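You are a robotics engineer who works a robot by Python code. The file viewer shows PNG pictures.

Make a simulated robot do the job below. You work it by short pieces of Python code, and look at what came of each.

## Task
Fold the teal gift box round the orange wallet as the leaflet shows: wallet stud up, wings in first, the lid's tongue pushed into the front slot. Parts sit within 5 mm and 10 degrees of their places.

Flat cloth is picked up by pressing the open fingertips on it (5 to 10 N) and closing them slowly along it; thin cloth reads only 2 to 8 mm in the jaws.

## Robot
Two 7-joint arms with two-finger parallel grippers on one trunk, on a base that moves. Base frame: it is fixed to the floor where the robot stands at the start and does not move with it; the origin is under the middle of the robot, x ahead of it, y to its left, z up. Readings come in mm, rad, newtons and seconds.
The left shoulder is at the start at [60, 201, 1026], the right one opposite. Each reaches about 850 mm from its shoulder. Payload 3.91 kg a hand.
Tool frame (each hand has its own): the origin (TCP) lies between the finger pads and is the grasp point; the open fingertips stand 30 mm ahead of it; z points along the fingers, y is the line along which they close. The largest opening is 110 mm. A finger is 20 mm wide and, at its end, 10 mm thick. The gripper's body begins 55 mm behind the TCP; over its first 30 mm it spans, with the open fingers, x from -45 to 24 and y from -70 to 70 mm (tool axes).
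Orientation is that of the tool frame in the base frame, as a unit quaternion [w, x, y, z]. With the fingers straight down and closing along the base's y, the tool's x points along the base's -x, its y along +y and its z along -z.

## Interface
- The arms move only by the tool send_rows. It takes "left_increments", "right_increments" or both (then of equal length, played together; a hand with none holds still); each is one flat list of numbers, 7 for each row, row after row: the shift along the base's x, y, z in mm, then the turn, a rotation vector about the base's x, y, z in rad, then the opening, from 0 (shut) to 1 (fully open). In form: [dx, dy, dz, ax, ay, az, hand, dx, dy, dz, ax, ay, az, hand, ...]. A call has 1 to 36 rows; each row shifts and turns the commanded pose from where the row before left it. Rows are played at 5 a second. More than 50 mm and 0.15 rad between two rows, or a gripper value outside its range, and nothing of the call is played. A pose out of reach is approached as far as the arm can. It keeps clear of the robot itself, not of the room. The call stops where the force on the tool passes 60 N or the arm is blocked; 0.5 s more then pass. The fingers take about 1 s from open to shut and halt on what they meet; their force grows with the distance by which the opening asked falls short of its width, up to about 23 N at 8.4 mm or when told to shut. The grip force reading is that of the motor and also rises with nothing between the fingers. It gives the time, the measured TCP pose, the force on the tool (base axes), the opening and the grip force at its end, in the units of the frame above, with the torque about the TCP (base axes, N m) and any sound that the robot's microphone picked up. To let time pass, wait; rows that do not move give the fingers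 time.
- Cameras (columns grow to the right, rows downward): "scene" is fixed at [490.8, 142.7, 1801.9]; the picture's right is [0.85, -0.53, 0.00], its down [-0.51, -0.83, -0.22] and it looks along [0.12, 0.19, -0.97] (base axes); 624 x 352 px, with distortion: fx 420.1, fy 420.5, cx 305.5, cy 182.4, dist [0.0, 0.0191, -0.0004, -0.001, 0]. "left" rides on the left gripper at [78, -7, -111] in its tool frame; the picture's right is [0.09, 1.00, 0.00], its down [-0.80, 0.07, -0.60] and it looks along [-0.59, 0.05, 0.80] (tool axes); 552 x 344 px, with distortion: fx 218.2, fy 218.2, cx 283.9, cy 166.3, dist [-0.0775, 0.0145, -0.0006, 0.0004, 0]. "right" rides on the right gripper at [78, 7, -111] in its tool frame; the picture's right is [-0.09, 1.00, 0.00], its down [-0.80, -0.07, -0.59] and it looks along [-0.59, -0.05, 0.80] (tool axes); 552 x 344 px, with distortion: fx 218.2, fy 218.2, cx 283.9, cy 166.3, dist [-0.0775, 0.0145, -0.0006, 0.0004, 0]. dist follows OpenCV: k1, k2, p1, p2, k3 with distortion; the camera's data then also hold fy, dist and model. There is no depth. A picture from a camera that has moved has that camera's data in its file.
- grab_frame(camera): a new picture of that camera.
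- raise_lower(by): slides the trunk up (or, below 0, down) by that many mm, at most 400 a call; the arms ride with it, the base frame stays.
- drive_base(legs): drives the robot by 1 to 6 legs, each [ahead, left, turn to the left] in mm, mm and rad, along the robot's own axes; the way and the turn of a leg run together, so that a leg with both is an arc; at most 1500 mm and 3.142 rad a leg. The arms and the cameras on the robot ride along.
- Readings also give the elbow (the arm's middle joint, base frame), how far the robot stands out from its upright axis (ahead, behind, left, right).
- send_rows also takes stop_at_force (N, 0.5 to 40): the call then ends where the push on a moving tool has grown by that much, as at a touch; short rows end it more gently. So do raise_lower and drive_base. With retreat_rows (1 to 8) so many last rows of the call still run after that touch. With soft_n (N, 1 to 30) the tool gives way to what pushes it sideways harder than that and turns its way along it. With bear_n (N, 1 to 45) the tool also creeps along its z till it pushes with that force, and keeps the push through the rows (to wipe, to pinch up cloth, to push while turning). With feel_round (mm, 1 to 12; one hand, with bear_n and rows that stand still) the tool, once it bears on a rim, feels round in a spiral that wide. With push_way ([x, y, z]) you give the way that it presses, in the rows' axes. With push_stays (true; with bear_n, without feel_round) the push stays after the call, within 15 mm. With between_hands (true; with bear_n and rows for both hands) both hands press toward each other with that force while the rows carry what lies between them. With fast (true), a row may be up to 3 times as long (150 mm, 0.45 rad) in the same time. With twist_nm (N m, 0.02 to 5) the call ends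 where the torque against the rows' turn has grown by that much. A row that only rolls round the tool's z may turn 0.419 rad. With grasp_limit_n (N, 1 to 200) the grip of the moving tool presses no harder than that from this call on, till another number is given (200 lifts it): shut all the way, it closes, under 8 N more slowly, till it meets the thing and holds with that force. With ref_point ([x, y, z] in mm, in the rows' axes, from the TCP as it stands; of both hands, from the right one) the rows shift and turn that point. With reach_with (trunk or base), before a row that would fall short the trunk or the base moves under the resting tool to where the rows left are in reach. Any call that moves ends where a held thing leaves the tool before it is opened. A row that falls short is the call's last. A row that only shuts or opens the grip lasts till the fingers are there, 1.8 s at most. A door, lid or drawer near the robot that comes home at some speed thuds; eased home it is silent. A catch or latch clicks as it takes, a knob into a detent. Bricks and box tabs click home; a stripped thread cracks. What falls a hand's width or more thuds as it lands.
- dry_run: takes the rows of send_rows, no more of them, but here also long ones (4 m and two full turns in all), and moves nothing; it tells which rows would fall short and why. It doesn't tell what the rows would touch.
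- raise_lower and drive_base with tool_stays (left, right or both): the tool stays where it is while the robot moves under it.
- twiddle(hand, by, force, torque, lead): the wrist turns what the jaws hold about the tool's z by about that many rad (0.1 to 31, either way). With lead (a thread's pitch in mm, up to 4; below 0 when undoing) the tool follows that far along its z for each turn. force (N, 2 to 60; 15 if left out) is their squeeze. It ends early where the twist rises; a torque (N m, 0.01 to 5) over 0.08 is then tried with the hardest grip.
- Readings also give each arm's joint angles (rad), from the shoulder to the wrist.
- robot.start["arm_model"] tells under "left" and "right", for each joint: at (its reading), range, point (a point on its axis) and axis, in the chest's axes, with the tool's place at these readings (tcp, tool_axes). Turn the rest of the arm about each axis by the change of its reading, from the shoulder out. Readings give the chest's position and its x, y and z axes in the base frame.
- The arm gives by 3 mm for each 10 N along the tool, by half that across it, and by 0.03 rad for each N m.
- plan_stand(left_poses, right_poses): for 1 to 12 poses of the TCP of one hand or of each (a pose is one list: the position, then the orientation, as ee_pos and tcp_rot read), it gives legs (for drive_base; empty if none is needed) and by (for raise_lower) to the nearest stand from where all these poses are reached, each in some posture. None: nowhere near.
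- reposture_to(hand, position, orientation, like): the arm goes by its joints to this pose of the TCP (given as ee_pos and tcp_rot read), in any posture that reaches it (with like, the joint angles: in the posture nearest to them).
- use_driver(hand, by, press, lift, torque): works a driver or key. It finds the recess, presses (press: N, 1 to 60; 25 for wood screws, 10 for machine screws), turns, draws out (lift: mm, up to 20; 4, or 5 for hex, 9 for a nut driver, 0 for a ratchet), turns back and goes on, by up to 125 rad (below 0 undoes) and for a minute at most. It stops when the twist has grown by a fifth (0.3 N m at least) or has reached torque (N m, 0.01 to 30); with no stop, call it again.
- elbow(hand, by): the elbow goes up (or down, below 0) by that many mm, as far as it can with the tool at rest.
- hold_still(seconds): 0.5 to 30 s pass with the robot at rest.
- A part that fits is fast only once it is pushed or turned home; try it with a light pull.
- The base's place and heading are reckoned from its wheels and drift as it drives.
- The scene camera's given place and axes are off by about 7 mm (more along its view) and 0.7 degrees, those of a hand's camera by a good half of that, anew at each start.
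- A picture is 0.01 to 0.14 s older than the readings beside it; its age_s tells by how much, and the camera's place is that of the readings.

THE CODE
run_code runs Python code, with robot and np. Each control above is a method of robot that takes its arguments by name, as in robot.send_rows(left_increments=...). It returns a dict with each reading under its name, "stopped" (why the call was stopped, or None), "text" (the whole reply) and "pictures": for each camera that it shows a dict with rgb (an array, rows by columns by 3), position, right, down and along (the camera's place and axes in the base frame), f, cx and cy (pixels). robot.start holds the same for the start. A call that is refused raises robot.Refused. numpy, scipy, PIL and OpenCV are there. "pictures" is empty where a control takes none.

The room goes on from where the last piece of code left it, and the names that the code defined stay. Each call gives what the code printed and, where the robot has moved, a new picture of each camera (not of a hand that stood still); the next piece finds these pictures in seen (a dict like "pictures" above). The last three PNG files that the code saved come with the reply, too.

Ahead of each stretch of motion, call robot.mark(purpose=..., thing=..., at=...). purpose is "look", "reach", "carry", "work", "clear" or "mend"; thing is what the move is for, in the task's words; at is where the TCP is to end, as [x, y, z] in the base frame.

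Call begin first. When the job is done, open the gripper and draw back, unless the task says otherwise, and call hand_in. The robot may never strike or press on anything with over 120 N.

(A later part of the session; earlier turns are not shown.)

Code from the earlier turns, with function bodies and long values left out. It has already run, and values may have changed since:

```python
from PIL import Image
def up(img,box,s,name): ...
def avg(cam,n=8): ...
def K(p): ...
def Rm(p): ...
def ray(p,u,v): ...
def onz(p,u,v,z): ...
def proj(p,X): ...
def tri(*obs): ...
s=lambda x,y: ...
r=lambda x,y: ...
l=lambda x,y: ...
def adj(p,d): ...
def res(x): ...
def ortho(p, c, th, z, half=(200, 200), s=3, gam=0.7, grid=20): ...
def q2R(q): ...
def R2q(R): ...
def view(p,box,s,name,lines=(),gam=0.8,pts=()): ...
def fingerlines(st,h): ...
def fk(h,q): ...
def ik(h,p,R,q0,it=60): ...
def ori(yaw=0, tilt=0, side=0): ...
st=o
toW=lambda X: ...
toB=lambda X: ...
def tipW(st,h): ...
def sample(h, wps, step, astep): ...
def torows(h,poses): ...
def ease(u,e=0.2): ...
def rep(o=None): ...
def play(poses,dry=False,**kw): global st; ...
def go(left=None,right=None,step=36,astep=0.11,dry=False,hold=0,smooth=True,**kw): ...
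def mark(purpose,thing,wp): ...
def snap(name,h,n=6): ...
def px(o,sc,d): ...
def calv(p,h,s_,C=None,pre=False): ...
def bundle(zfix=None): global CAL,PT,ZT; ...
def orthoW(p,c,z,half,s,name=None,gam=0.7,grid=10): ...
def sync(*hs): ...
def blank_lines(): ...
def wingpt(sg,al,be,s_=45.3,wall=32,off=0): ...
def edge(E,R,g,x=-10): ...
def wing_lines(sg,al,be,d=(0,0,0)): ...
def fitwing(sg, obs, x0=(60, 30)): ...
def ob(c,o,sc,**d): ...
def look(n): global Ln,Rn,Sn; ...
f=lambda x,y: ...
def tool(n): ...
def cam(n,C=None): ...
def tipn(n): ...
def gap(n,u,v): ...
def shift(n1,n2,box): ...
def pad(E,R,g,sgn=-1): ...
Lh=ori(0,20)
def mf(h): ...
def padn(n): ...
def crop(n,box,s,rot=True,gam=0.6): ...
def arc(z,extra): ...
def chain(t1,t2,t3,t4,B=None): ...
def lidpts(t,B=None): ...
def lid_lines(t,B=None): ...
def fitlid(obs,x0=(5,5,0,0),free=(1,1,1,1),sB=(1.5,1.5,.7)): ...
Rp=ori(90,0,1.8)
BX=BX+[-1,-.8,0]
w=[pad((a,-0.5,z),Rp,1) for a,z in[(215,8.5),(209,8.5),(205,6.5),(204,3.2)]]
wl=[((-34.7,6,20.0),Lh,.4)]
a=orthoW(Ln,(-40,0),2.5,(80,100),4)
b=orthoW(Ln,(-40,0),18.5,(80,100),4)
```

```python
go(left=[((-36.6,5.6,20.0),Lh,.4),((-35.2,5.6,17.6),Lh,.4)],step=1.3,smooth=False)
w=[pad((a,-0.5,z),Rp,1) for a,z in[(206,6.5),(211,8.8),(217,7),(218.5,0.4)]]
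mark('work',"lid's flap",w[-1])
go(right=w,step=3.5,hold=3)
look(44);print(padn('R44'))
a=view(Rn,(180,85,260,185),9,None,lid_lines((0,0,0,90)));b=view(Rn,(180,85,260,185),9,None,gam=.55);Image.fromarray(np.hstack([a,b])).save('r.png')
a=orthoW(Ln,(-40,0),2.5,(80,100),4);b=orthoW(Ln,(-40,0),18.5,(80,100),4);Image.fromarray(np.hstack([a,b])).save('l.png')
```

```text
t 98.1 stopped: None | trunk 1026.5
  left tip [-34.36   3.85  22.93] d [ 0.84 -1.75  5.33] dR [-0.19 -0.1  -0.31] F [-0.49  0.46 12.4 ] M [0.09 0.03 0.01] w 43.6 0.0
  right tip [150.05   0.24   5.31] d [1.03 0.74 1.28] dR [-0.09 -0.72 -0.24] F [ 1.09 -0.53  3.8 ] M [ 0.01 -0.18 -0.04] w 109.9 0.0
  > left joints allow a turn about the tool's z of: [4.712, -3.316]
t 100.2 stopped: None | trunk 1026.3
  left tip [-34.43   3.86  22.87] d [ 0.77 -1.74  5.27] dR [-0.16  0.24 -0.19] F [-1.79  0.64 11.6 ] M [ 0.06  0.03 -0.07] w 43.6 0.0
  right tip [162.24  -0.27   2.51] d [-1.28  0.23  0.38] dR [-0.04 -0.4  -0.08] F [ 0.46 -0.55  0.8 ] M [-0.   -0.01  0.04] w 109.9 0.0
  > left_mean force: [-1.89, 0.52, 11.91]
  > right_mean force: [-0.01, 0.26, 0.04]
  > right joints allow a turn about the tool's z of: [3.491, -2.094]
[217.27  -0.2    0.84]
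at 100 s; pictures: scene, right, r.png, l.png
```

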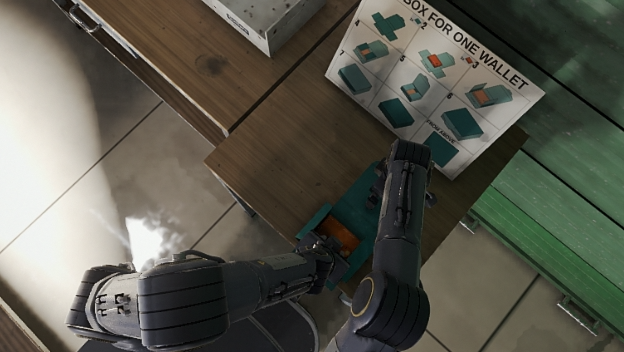

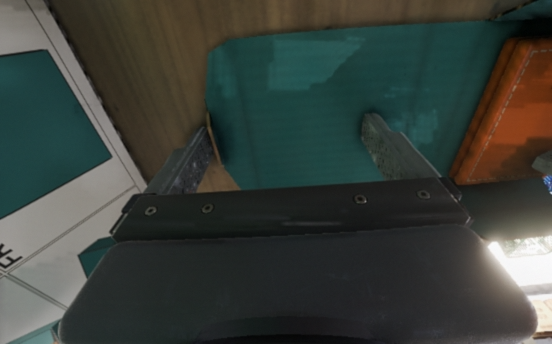

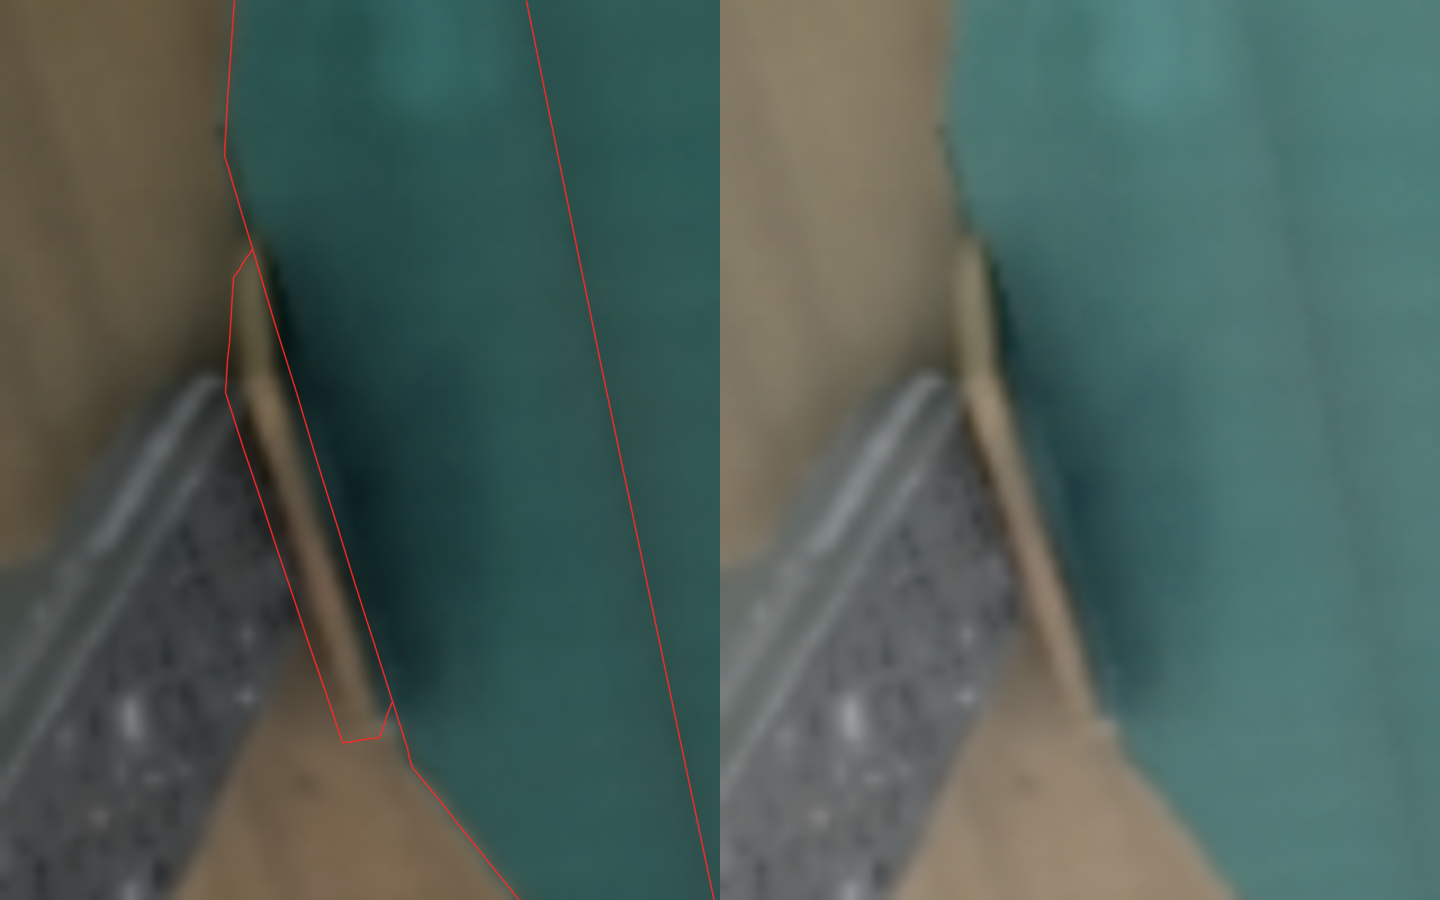

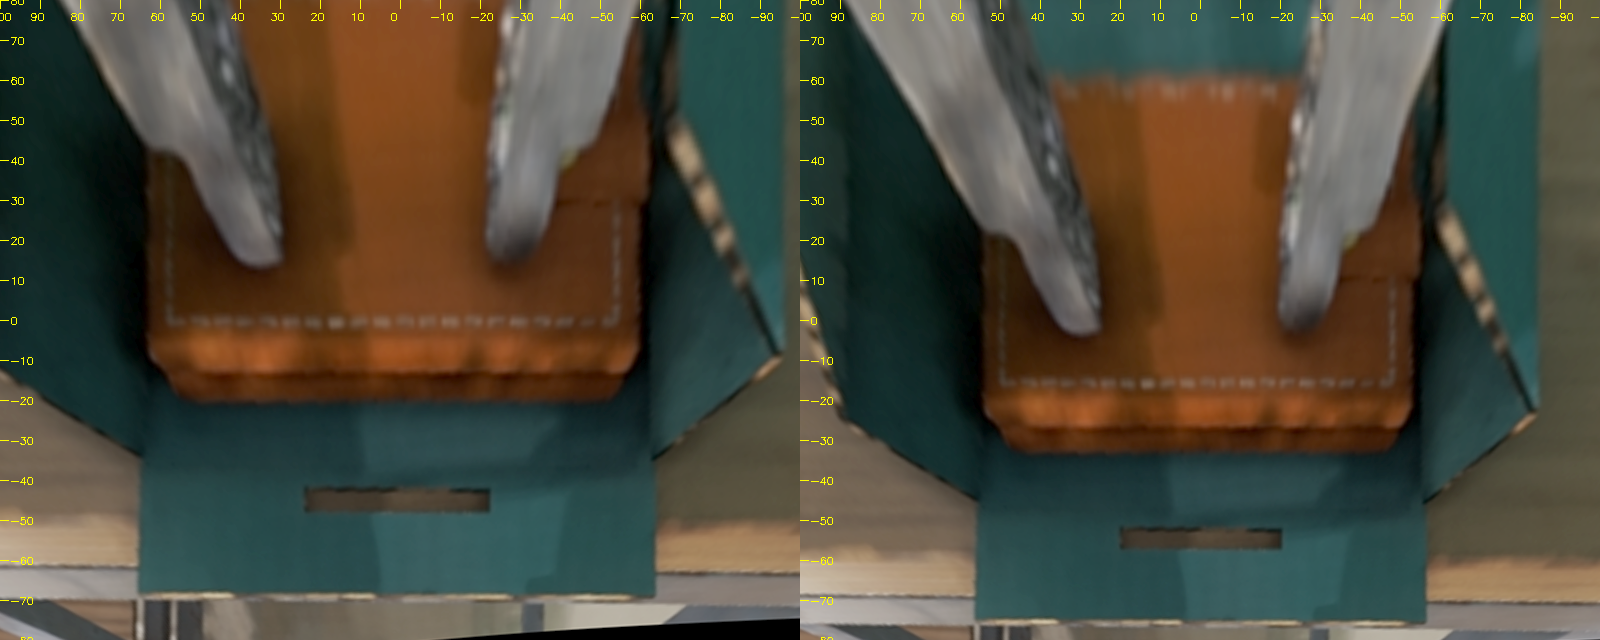

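```python
Rv=ori(90,0,0)
w=[pad((219.5,-0.5,3.5),ori(90,0,1.5),.9),((215.8,-0.5,3.5),Rv,.14),((215.8,-0.5,2.0),Rv,.14)]
go(right=w,step=11,dry=True)
mark('reach',"lid's tongue",w[-1])
go(right=w,step=11,hold=3)
look(45);print(tipn('R45')[0])
view(Rn,(220,85,340,185),9,'r.png',lid_lines((0,0,0,100)),gam=.6);
```

```text
every row is in reach
t 101.9 stopped: None | trunk 1026.4
  left tip [-34.43   3.86  22.87] d [ 0.77 -1.74  5.27] dR [-0.16  0.24 -0.19] F [-1.34  0.4  13.3 ] M [ 0.1   0.01 -0.02] w 43.6 0.1
  right tip [215.96   1.19   3.2 ] d [0.16 1.69 1.2 ] dR [-0.18 -0.14 -0.08] F [-1.43  0.11  3.1 ] M [0.01 0.12 0.05] w 16.2 1.2
  > left_mean force: [-1.08, 0.3, 11.96]
  > right_mean force: [-1.89, -0.57, 3.13]
  > right joints allow a turn about the tool's z of: [4.363, -1.92]
[215.02   0.5    2.95]
at 102 s; pictures: scene, right, r.png
```

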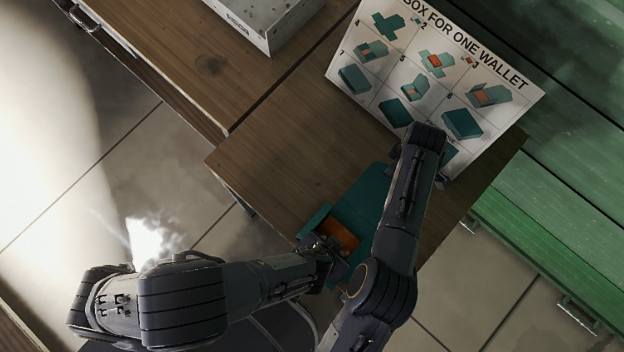

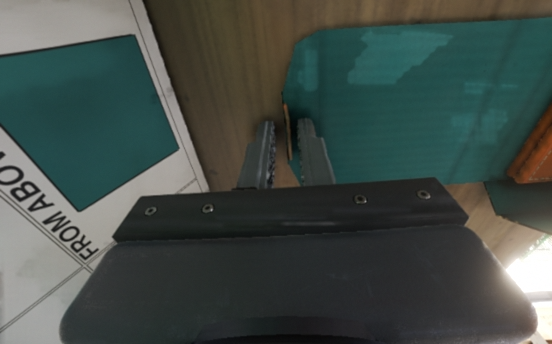

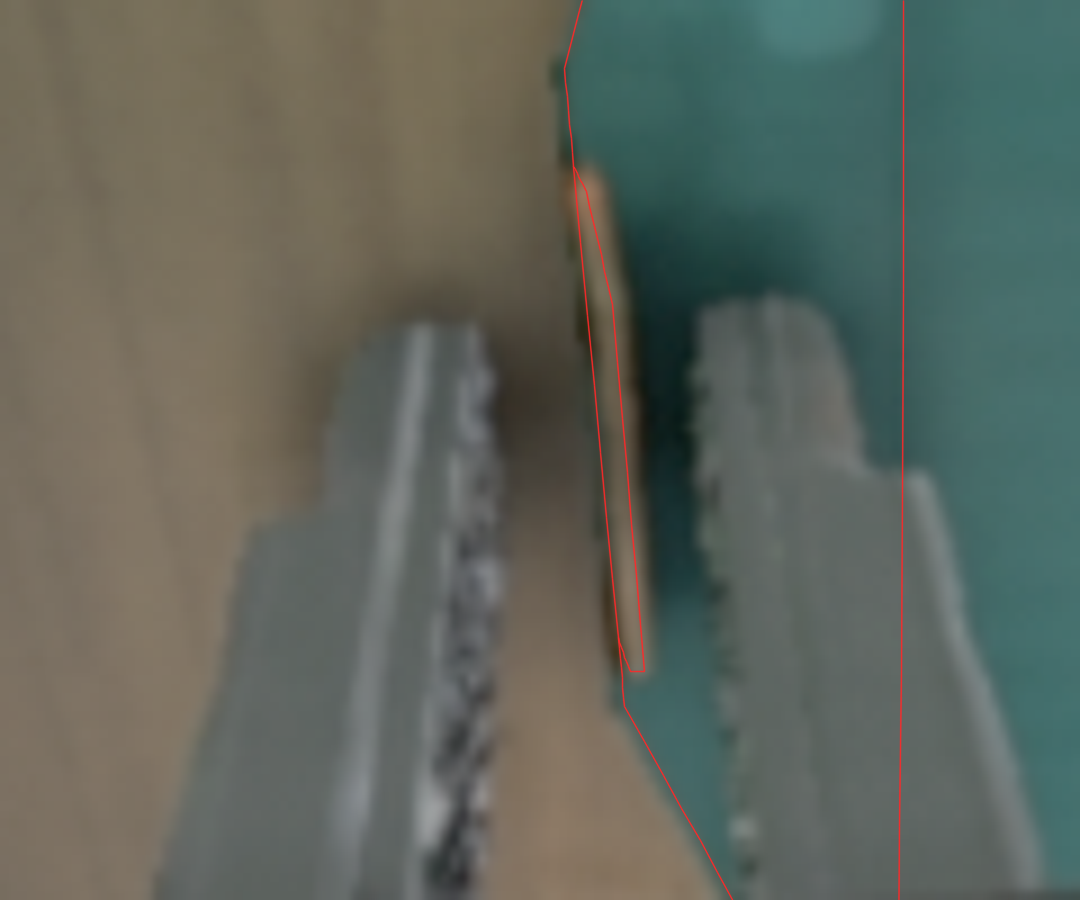

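```python
p=np.array([214.5,-0.5,2.6]);h3=p-[24.2,0,0]
def rolled(t,g_,r_=24.2):return(h3+r_*np.array([np.cos(np.radians(t)),0,np.sin(np.radians(t))]),ori(90,0,-t),g_)
poses=[(p,Rv,0),(p,Rv,0),(p,Rv,0)]+[rolled(t,0,24.0) for t in(3,8,14,20,26,32,36,36,36)]
play({'right':poses},dry=True)
mark('work',"lid's flap",poses[-1])
play({'right':poses})
look(46);print(tipn('R46')[0])
view(Rn,(200,15,400,195),6,'r.png',lid_lines((0,0,36,90)),gam=.6);
```

```text
every row is in reach
t 104.4 stopped: None | trunk 1026.3
  left tip [-34.34   3.83  22.87] d [ 0.86 -1.77  5.27] dR [-0.16  0.24 -0.19] F [-2.    0.28 12.6 ] M [ 0.09  0.09 -0.06] w 43.6 0.0
  right tip [209.46   0.57  16.26] d [-0.26  1.07 -0.45] dR [ 0.3  -0.42  0.03] F [ 3.62 -0.45  0.8 ] M [ 0.16 -0.08  0.03] w 0.9 23.4
  > left_mean force: [-2.48, -0.28, 12.26]
  > right_mean force: [3.79, -0.05, 0.57]
  > right joints allow a turn about the tool's z of: [0.698, -2.793]
[209.34   0.43  16.81]
at 104 s; pictures: scene, right, r.png
```

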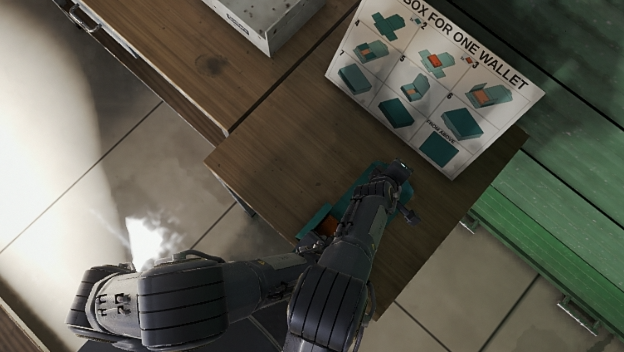

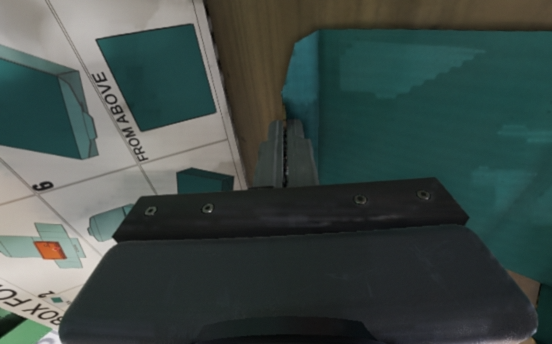

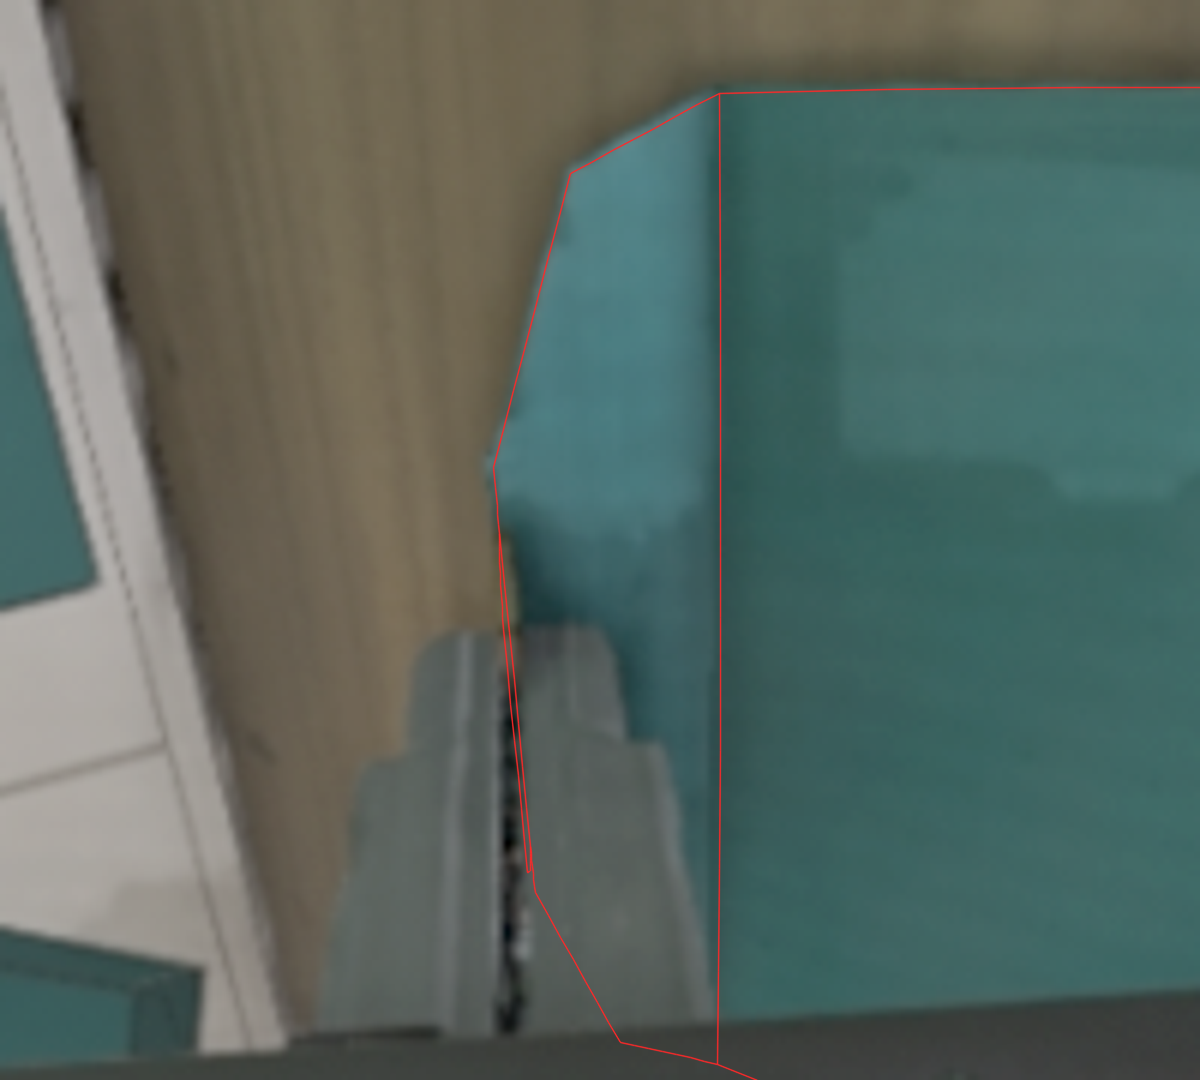

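```python
poses=[rolled(35,.12,24.6),rolled(31,.14,24.6),rolled(25,.16,24.6)]
poses+=[((a,-0.5,z),ori(90,0,-t),g_) for a,z,t,g_ in[(212,11,19,.22),(209,8.5,13,.28),(206,6,7,.3),(203.5,4.5,2,.3),(202.5,4.2,0,.3),(202.5,4.2,0,.3)]]
mark('work',"lid's flap",poses[-1])
play({'right':[(np.array(p,float),R,g_) for p,R,g_ in poses]})
look(47);print(padn('R47'))
view(Rn,(200,15,400,195),6,'r.png',lid_lines((0,0,18,95)),gam=.6);
```

```text
t 106.3 stopped: None | trunk 1026.3
  left tip [-34.34   3.82  22.87] d [ 0.86 -1.78  5.27] dR [-0.14  0.24 -0.3 ] F [-0.9  -0.57 12.7 ] M [ 0.12  0.06 -0.04] w 43.6 0.1
  right tip [201.25  -0.35   5.  ] d [-1.25  0.15  0.8 ] dR [-0.12 -0.23  0.33] F [ 0.54  0.05 -0.7 ] M [ 0.06  0.   -0.01] w 33.1 0.1
  > right joints allow a turn about the tool's z of: [4.363, -1.92]
[218.5   -0.73   4.46]
at 106 s; pictures: scene, right, r.png
```

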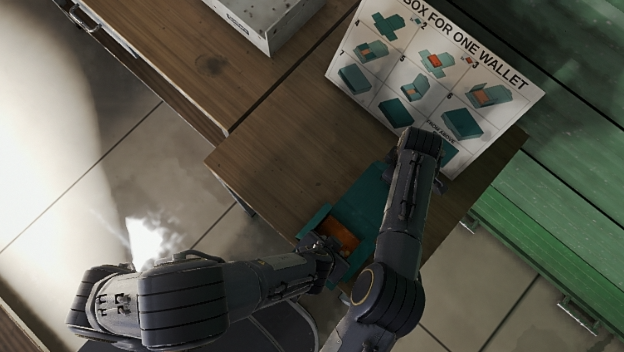

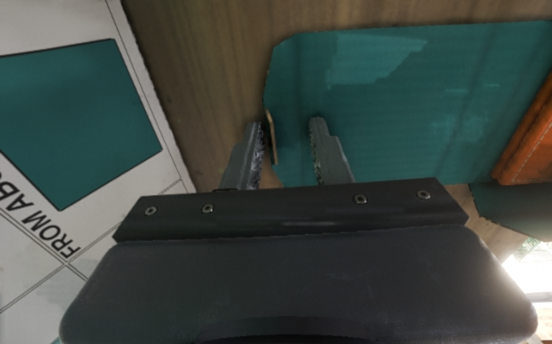

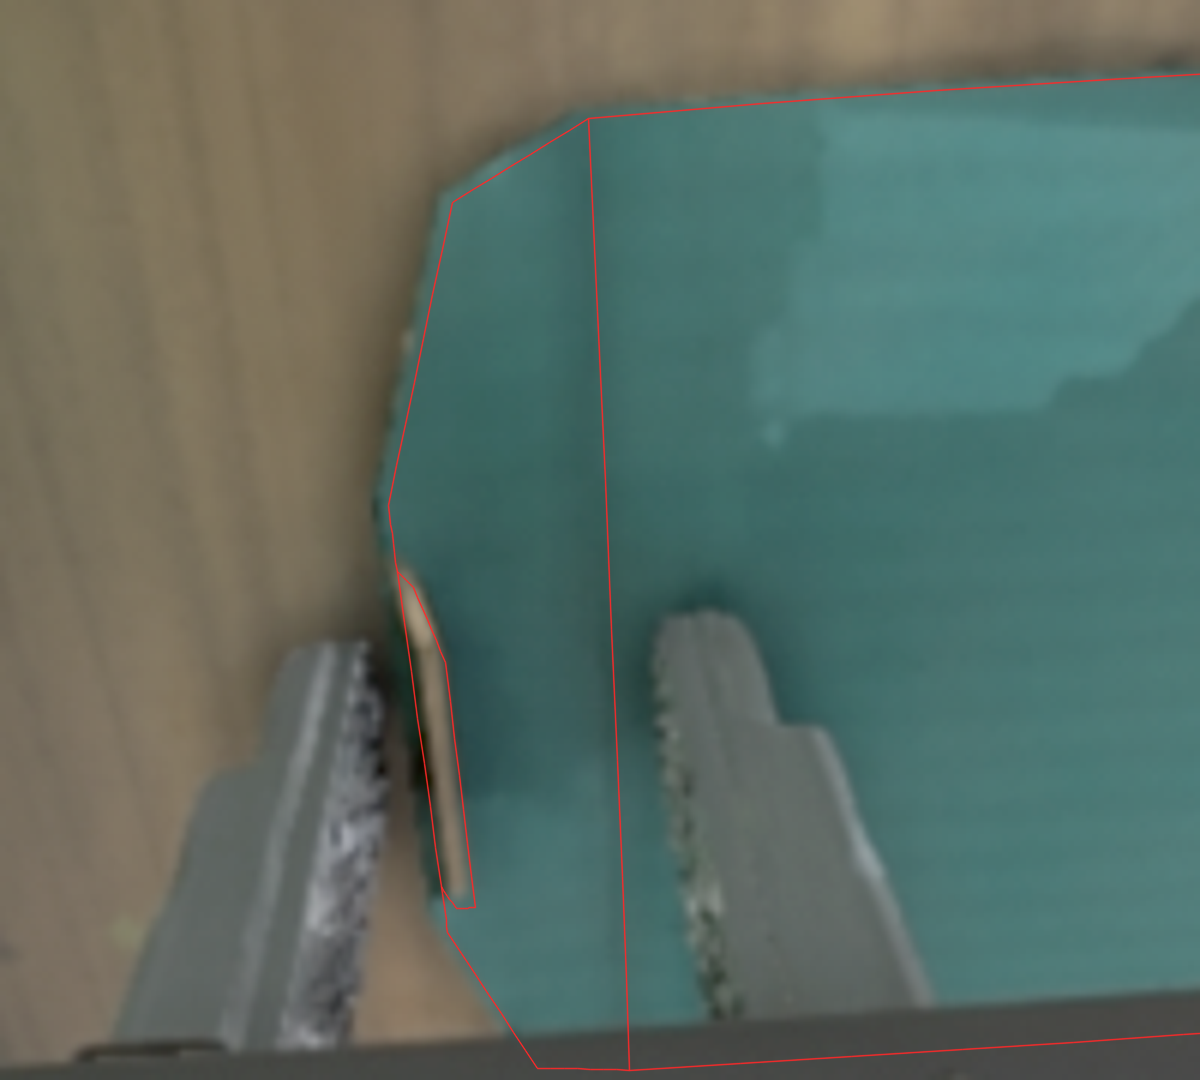

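```python
look(48)
view(Rn,(0,0,552,344),2,'r.png');view(Ln,(0,0,552,344),2,'l.png');view(Sn,(160,60,480,330),3.5,'s.png')
print(st['text'])
```

```text
t: 106.3
left_ee_pos: [578.9, 178.0, 829.8]
left_tcp_rot: [0.17, -0.139, 0.975, 0.023]
left_contact_force: [-0.7, -0.8, 12.7]
left_moment: [0.1, 0.09, -0.04]
left_grip_width: 43.6
left_grasp_force: 0.1
left_joint angles: [-1.004, 0.927, -0.433, 1.986, -0.548, 0.274, 1.203]
left_elbow: [358.4, 196.0, 1297.0]
right_ee_pos: [815.6, 243.7, 813.7]
right_tcp_rot: [-0.001, 0.803, -0.596, 0.002]
right_contact_force: [0.5, 0.2, -0.7]
right_moment: [0.06, 0.02, -0.01]
right_grip_width: 33.1
right_grasp_force: 0.1
right_joint angles: [-0.272, 1.365, -0.021, 0.654, -0.34, 1.234, -1.176]
right_elbow: [584.0, 59.6, 1119.7]
right joints allow a turn about the tool's z of: [4.363, -1.92]
trunk travel left (down, up): [-471.0, 119.0]
robot x, y, heading: [180.7, 88.0, 0.291]
stands out: [709.0, 287.0, 297.0, 289.0]
chest position: [183.3, 86.5, 1026.3]
chest axes: [[0.9588, 0.284, -0.0019], [-0.284, 0.9588, 0.0001], [0.0018, 0.0004, 1.0]]
at 106 s; pictures: r.png, l.png, s.png
```

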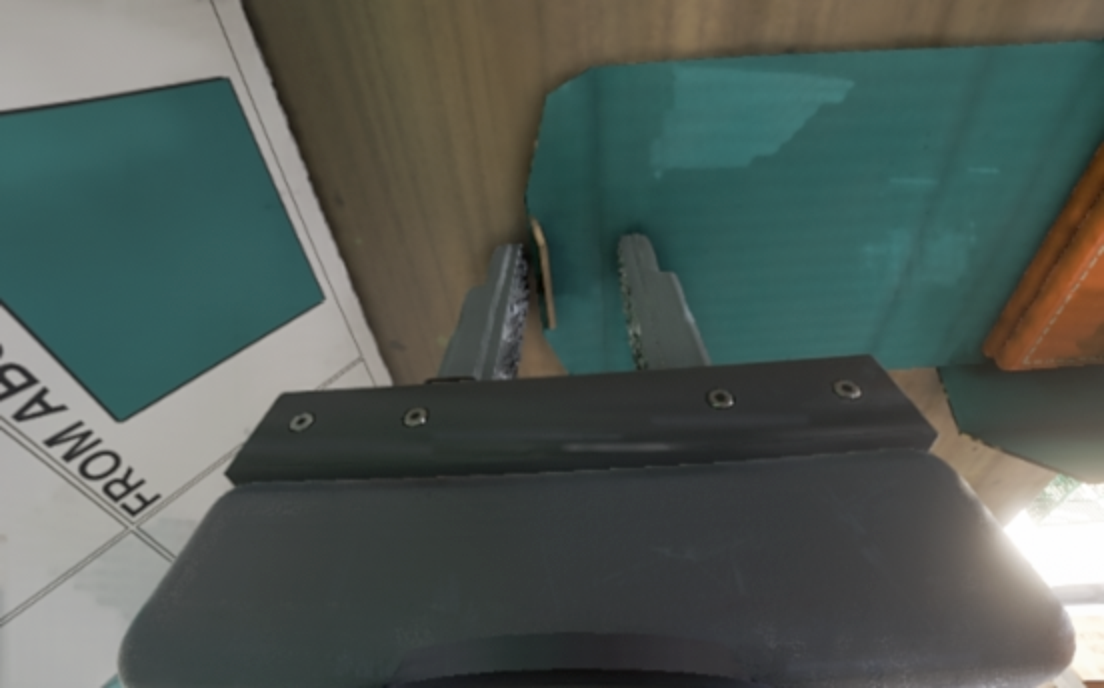

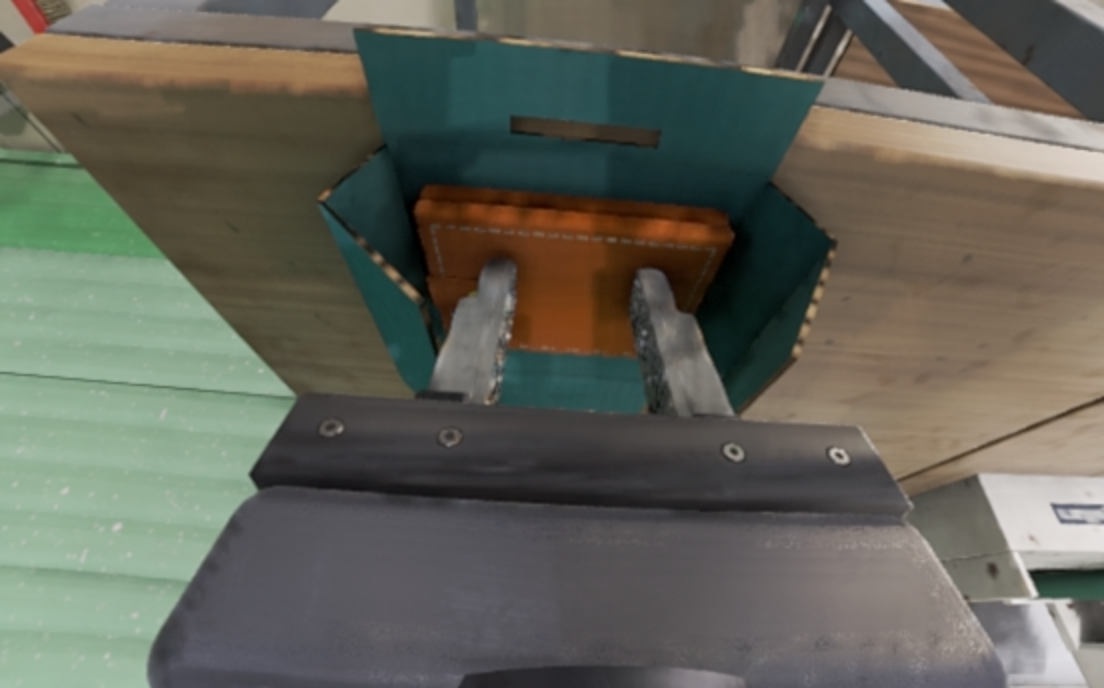

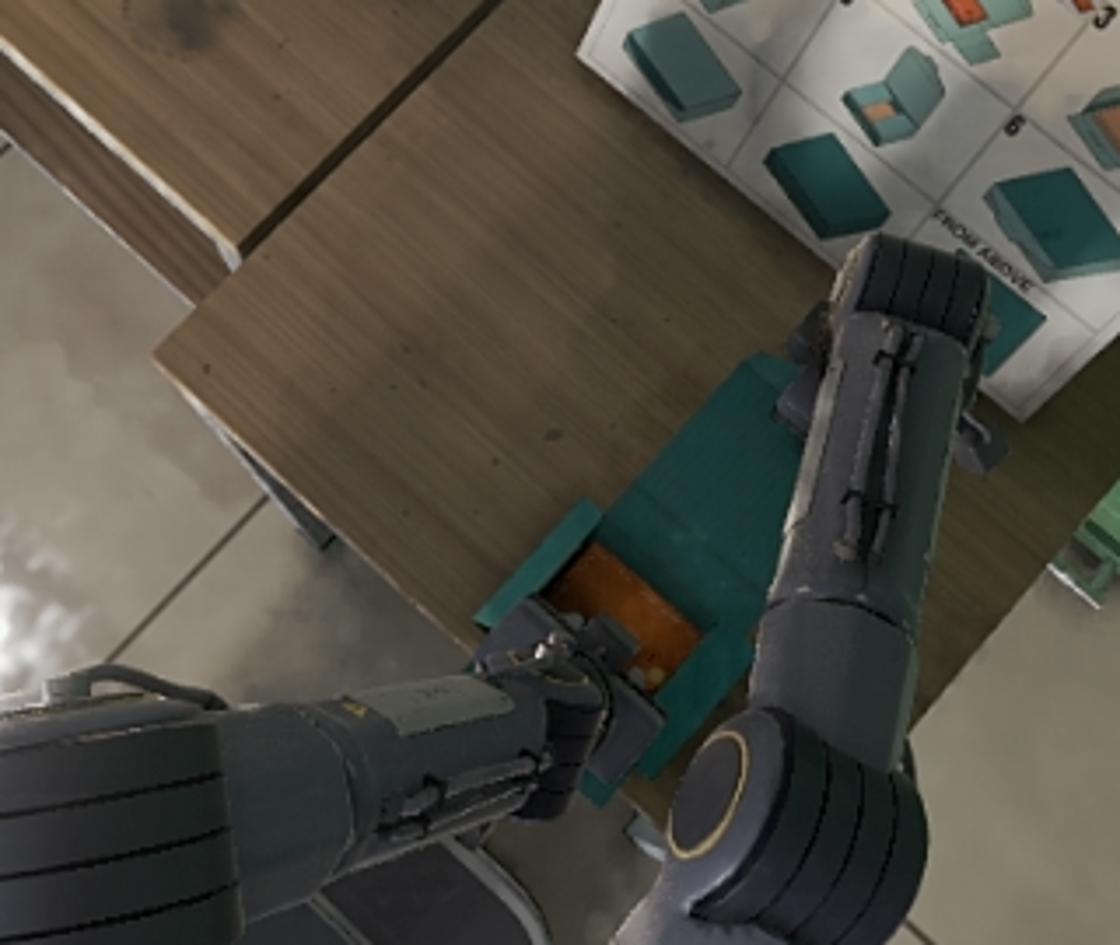

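```python
view(Rn,(230,20,350,200),6,'r.png',lines=lid_lines((0,0,12,92)))
view(Rn,(230,20,350,200),6,'r2.png')
print(BX, np.array(chain(0,0,12,92)))
```

```text
[-19.3   0.    0.8] [[ 38.2    0.     1.4 ]
 [ 72.2    0.     1.4 ]
 [190.2    0.     1.4 ]
 [214.56   0.     6.58]
 [211.27   0.    19.77]]
at 106 s; pictures: r.png, r2.png
```

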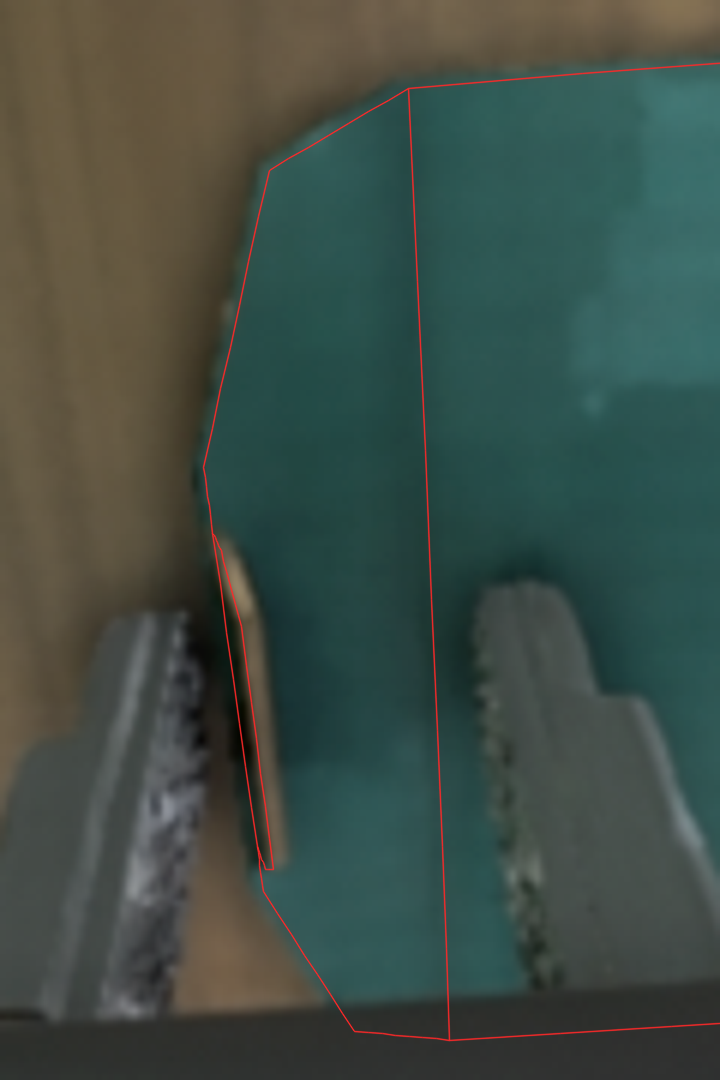

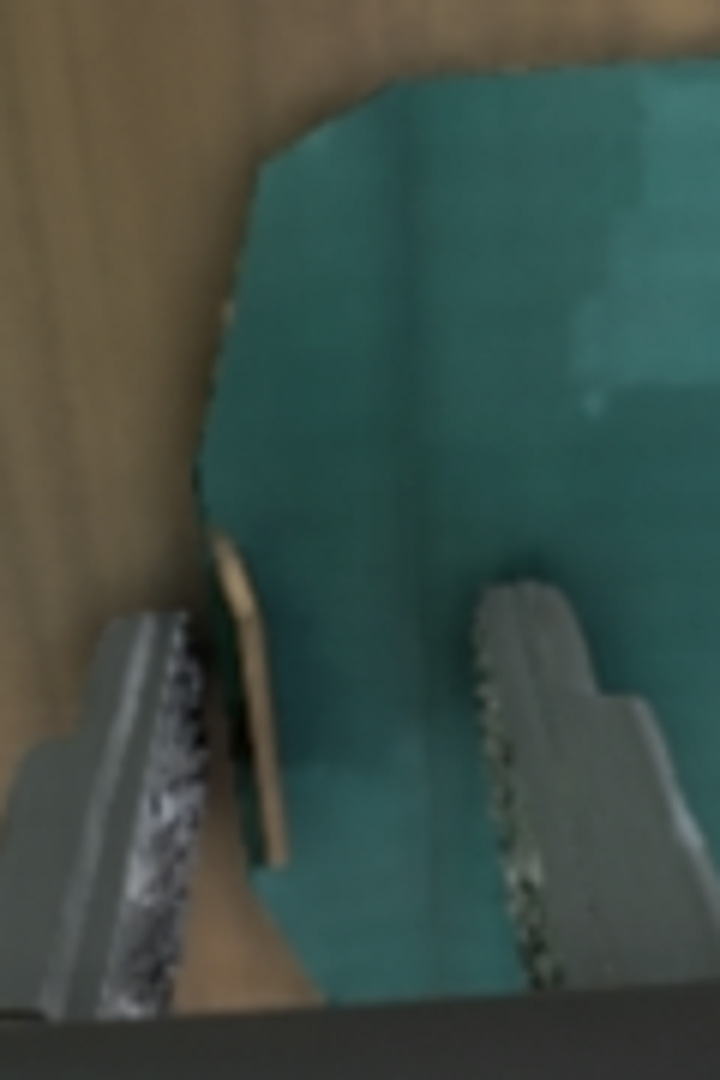

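```python
O=ob(Rn,(230,20),6,**{'3L':(398,78),'sL':(261,165),'fL':(194,465),'4L':(213,535),'tL':(246,615),'tR':(279,866),'fR':(252,885)})
x=fitlid(O,(0,0,12,92),(0,0,1,1))
x=fitlid(O,(0,0,12,92),(0,1,1,1))
view(Rn,(230,20,350,200),6,'r.png',lines=lid_lines(x[:4],BX+x[4:]))
print(padn('R48'))
```

```text
angles [-0.05 -0.04 37.05 58.65] +- [0.01 0.01 2.46 3.55] dB [  11.22    5.52 -100.04] rms 51.34746842171028
[[ 49.42   5.52 -98.64]
 [ 83.42   5.52 -98.68]
 [201.42   5.52 -98.87]
 [221.32   5.52 -83.91]
 [219.99   5.52 -70.37]]
angles [ -0.01 -69.85 106.73  50.16] +- [0.01 0.8  3.01 4.58] dB [ 90.93  27.34 -53.99] rms 47.75845740019816
[[ 129.13   27.34  -52.59]
 [ 163.13   27.34  -52.6 ]
 [ 203.77   27.34 -163.38]
 [ 223.69   27.34 -148.44]
 [ 224.39   27.34 -134.85]]
[218.5   -0.73   4.46]
at 106 s; pictures: r.png
```

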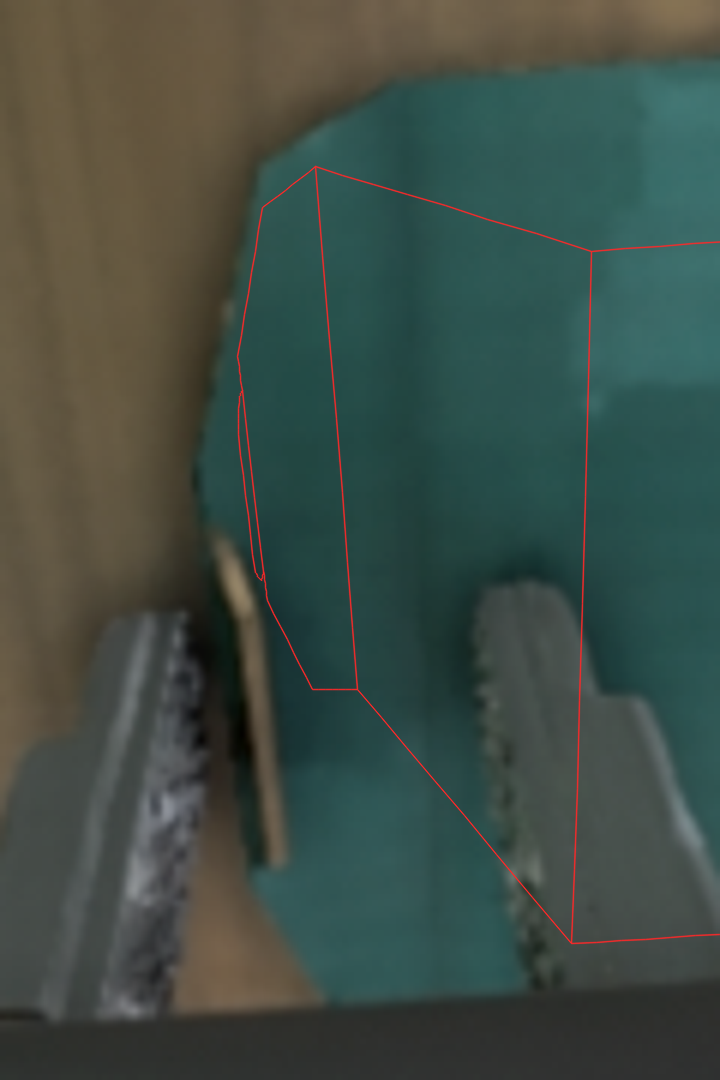

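```python
O=ob(Rn,(230,20),6,**{'3R':(398,78),'sR':(261,165),'fR':(194,465),'4R':(213,535),'tR':(246,615),'tL':(279,866),'fL':(252,885)})
x=fitlid(O,(0,0,12,92),(0,0,1,1))
view(Rn,(230,20,350,200),6,'r.png',lines=lid_lines(x[:4],BX+x[4:]))
d=lidpts(x[:4],BX+x[4:])
for k in d: print(k,(proj(Rn,toB(d[k]))[0]+.5-[230,20])*6)
print(padn('R48'))
```

```text
angles [-0.   -0.   13.25 97.01] +- [0.01 0.01 1.67 2.18] dB [ 0.81 -0.64 -0.24] rms 0.6180676741633533
[[ 39.01  -0.64   1.16]
 [ 73.01  -0.64   1.16]
 [191.01  -0.64   1.16]
 [215.25  -0.64   6.87]
 [210.54  -0.64  19.62]]
1L [1428.47  969.99]
1R [1942.85  -16.83]
2L [1215.06  985.56]
2R [1596.63    6.92]
3L [ 443.64 1035.78]
3R [399.46  81.25]
sL [ 348.53 1028.4 ]
sR [260.3 163.8]
fL [257.4  889.08]
fR [195.94 463.1 ]
4L [250.73 843.29]
4R [205.32 528.7 ]
mL [263.37 865.23]
mR [218.73 544.87]
tL [278.79 864.  ]
tR [246.77 619.64]
[218.5   -0.73   4.46]
at 106 s; pictures: r.png
```

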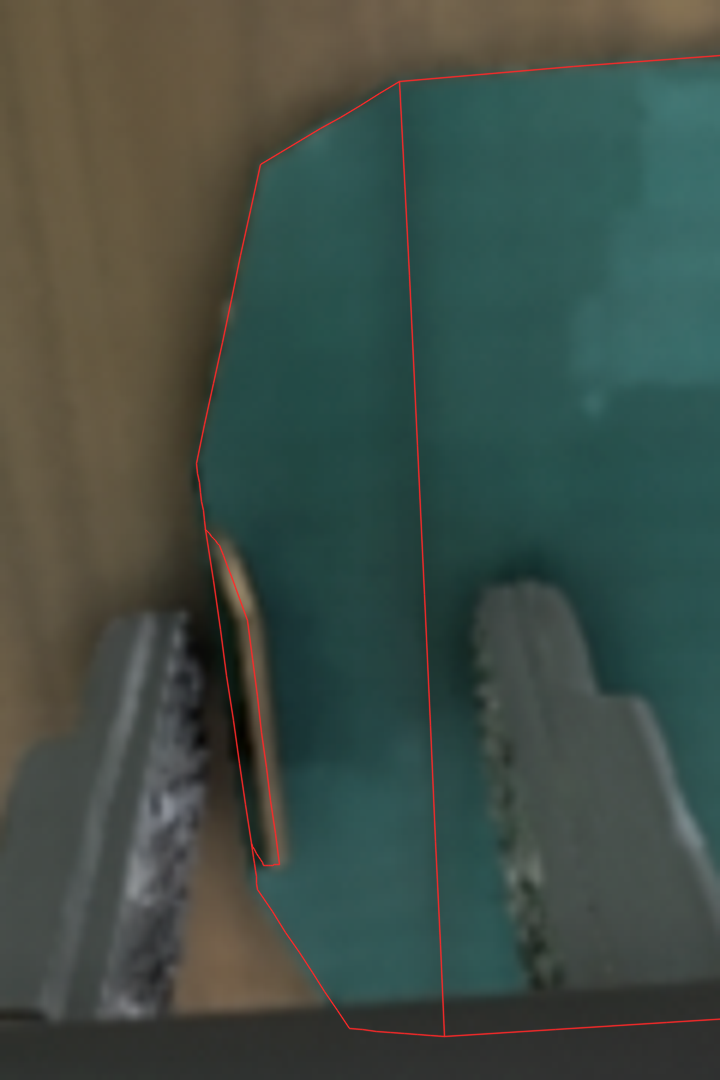

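```python
import math,time
from scipy.optimize import minimize
import matplotlib
```

```text
Traceback (most recent call last):
  File "code75", line 4, in <module>
    import matplotlib
ModuleNotFoundError: No module named 'matplotlib'
at 106 s; pictures: none, as the robot has not moved
```

```python
import math,time
from scipy.optimize import minimize
D=math.pi/180
def cis(a):return complex(math.cos(a*D),math.sin(a*D))
def qsim(geo,q0,rest,ks,path,kh=3.,kc=15.,fr=1.5,nh=1,setf=lambda t:0.55*t-7):
    # geo(q,u,d)->(list of (point,segA,segB,mu), potential); outward normal of a segment is to the right of A->B
    n=len(q0);x=np.r_[q0,np.zeros(2*nh)];rest=np.array(rest,float);ks=np.array(ks,float);out=[];Np=None
    def gt(x,u):
        C,U=geo(x[:n],u,[complex(x[n+2*i],x[n+2*i+1]) for i in range(nh)]);G=[]
        for p,a,b,mu in C:
            L=abs(b-a);w=(p-a)*L/(b-a);G.append((-w.imag,w.real,L,mu))
        return G,U
    Gp,_=gt(x,path[0]);Np=np.zeros(len(Gp))
    for u in path:
        xp=x.copy();act=[i for i,(g,t,L,mu) in enumerate(Gp) if -0.8<g<12 and -0.05<=t<=L+0.05]
        mus=[(m(t) if callable(m) else m) for g,t,L,m in Gp]
        for it in range(3):
            def E(x):
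                G,U=gt(x,u);e=U+0.5*kh*float(x[n:]@x[n:])
                for i in range(n):e+=D*(0.5*ks[i]*(x[i]-rest[i])**2+fr*math.sqrt((x[i]-xp[i])**2+.01))
                for i in act:
                    g,t,L,_=G[i]
                    if g<0:e+=0.5*kc*g*g
                    e+=mus[i]*Np[i]*math.sqrt((t-Gp[i][1])**2+4e-4)
                return e
            x=minimize(E,x,method='BFGS',options=dict(gtol=2e-4)).x
            G,_=gt(x,u);N=np.array([max(0,-G[i][0])*kc if i in act else 0 for i in range(len(G))]);Np=N if it<2 else N
        rest=np.maximum(rest,[setf(t) for t in x[:n]]);Gp=G;out.append((x.copy(),rest.copy(),N.copy(),[g[1] for g in G]))
    return out
def dense(W,ds=1.):
    W=np.array(W,float);o=[W[0]]
    for a,b in zip(W[:-1],W[1:]):
        n=max(1,int(np.ceil(np.abs(b-a).max()/ds)));o+=[a+(b-a)*i/n for i in range(1,n+1)]
    return o
def lidchain(q,t4=97):
    h1=39+1.2j;h2=h1+34*cis(q[0]);h3=h2+118*cis(q[0]+q[1]);h4=h3+25.4*cis(sum(q[:3]));return h1,h2,h3,h4,h4+13.6*cis(sum(q[:3])+t4)
MUE=.35
def geoA(q,u,d):
    h1,h2,h3,h4,tp=lidchain(q);e=complex(u[0],u[1])+d[0];up=cis(90-u[2]);top=e+70*up;mp=lambda t:.9 if t<67.5 else MUE
    return[(h4,top,e,mp),(h3,top,e,mp),(e,h3,h4,MUE),(e,h2,h3,MUE),(h2,400+1.2j,1.2j,.4),(h3,400+1.2j,1.2j,.4)],.074*(h2+h3).imag/2+.02*h2.imag/2+.016*(h3+h4).imag/2
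arc=[(191+25.4*math.cos(t*D)-1.0,1.2+25.4*math.sin(t*D)-4.7,4) for t in (13,20,30,40,50,60)]
def h3at(t1,t2):h=lidchain((t1,t2,0))[2];return h.real,h.imag
def liftpath(seq):
    o=[]
    for t1,t2,t3,s,side in seq:
        h=lidchain((t1,t2,0))[2];e=h+(s*cis(t1+t2+t3) if s>0 else s*cis(90-side));o.append((e.real,e.imag,side))
    return o
W1=[(218,2.2,4)]+arc+[(197,16,2),(191,13,0),(186.5,12,0),(190,9,0)]+liftpath([(6,4,88,7,0),(12,9,85,7,0),(18,14,80,6,0),(24,20,78,5,0),(29,25,70,2,0),(33,29,60,-6,0),(42,36,60,-14,0),(50,42,60,-16,0)])
t0=time.time();P_=dense(W1,1.);res=qsim(geoA,[0,0,13],[0,0,13],[.55]*3,P_);print(time.time()-t0)
for u,(x,r,N,t) in list(zip(P_,res))[::7]:print(u[:2],'q',x[:3].round(0),'rest',r.round(0),'N',N.round(1),'s',round(t[2],1))
```

```text
1.6194546222686768
[218.    2.2] q [-0.  0. 13.] rest [ 0.  0. 13.] N [0.  0.  0.  0.  0.  0.1] s 26.5
[213.87   5.19] q [-0.  0. 20.] rest [ 0.  0. 13.] N [1.5 0.  0.  0.  0.1 0.3] s 23.4
[210.73  11.01] q [-0.  0. 35.] rest [ 0.  0. 13.] N [1.5 0.  0.  0.  0.2 0.4] s 22.3
[205.42  16.59] q [-0.  0. 53.] rest [ 0.  0. 22.] N [1.2 0.  0.  0.  0.2 0.2] s 21.3
[198.9   16.83] q [-0.  0. 70.] rest [ 0.  0. 31.] N [1.4 0.  0.  0.  0.2 1. ] s 18.0
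[192.   13.5] q [-0.  0. 87.] rest [ 0.  0. 41.] N [1.1 0.  0.  0.  0.3 0.8] s 12.8
[187.38  11.25] q [ -0.   0. 104.] rest [ 0.  0. 52.] N [0.  0.  2.5 0.  0.3 1.3] s 11.0
[189.67  12.86] q [-0.  2. 90.] rest [ 0.  0. 52.] N [0.  0.  2.5 0.  0.2 0. ] s 8.1
[189.1   19.62] q [-0.  5. 89.] rest [ 0.  0. 52.] N [0.  0.  2.3 0.  0.2 0. ] s 8.1
[188.54  26.38] q [-0.  8. 84.] rest [ 0.  0. 52.] N [0.  0.  2.  0.  0.3 0. ] s 8.1
[187.76  33.14] q [-0. 12. 79.] rest [ 0.  0. 52.] N [0.  0.  1.7 0.  0.2 0. ] s 8.0
[185.72  39.9 ] q [-0. 15. 78.] rest [ 0.  1. 52.] N [0.  0.  1.7 0.  0.3 0. ] s 7.9
[183.69  46.66] q [-0. 19. 75.] rest [ 0.  3. 52.] N [0.  0.  1.4 0.  0.2 0. ] s 7.8
[181.65  53.42] q [-0. 22. 69.] rest [ 0.  5. 52.] N [0.  0.  1.  0.  0.1 0. ] s 7.6
[179.01  60.22] q [ 1. 25. 64.] rest [ 0.  7. 52.] N [0.  0.  0.7 0.  0.  0. ] s 7.4
[175.56  67.07] q [ 2. 27. 62.] rest [ 0.  8. 52.] N [0.  0.  0.6 0.  0.  0. ] s 7.1
[172.11  73.93] q [ 5. 28. 60.] rest [ 0.  8. 52.] N [0.  0.  0.4 0.  0.  0. ] s 6.9
[168.39  80.77] q [ 8. 28. 58.] rest [ 0.  8. 52.] N [0.  0.  0.4 0.  0.  0. ] s 6.7
[163.03  87.6 ] q [ 9. 30. 57.] rest [ 0. 10. 52.] N [0.  0.  0.4 0.  0.  0. ] s 6.5
[157.66  94.42] q [11. 31. 57.] rest [ 0. 10. 52.] N [0.  0.  0.3 0.  0.  0. ] s 6.4
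[152.29 101.24] q [15. 31. 56.] rest [ 1. 10. 52.] N [0.  0.  0.1 0.  0.  0. ] s 6.5
[145.59 107.17] q [16. 34. 56.] rest [ 2. 12. 52.] N [0.  0.  0.3 0.  0.  0. ] s 6.4
[138.89 113.11] q [19. 35. 56.] rest [ 3. 12. 52.] N [0.  0.  0.2 0.  0.  0. ] s 6.4
[132.29 115.84] q [16. 41. 56.] rest [ 4. 16. 52.] N [0.  0.  0.5 0.  0.  0. ] s 6.2
[125.73 117.29] q [13. 49. 56.] rest [ 4. 20. 52.] N [0.  0.  0.5 0.  0.  0. ] s 5.7
[119.01 118.76] q [11. 55. 57.] rest [ 4. 23. 52.] N [0.  0.  0.6 0.  0.  0. ] s 5.2
[112.19 120.25] q [ 9. 60. 57.] rest [ 4. 26. 52.] N [0.  0.  0.6 0.  0.  0. ] s 4.8
[105.37 121.75] q [ 8. 64. 57.] rest [ 4. 28. 52.] N [0.  0.  0.6 0.  0.  0. ] s 4.4
[ 98.55 123.24] q [ 8. 68. 57.] rest [ 4. 30. 52.] N [0.  0.  0.6 0.  0.  0. ] s 4.2
[ 91.72 124.73] q [ 9. 71. 57.] rest [ 4. 32. 52.] N [0.  0.  0.6 0.  0.  0. ] s 4.0
[ 84.91 125.83] q [ 9. 73. 57.] rest [ 4. 33. 52.] N [0.  0.  0.6 0.  0.  0. ] s 3.8
[ 78.11 126.64] q [10. 76. 57.] rest [ 4. 35. 52.] N [0.  0.  0.6 0.  0.  0. ] s 3.7
[ 71.31 127.45] q [11. 78. 56.] rest [ 4. 36. 52.] N [0.  0.  0.5 0.  0.  0. ] s 3.6
[ 64.51 128.25] q [13. 79. 56.] rest [ 4. 37. 52.] N [0.  0.  0.5 0.  0.  0. ] s 3.4
[ 57.71 129.06] q [15. 80. 56.] rest [ 4. 37. 52.] N [0.  0.  0.5 0.  0.  0. ] s 3.3
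at 106 s; pictures: none, as the robot has not moved
```

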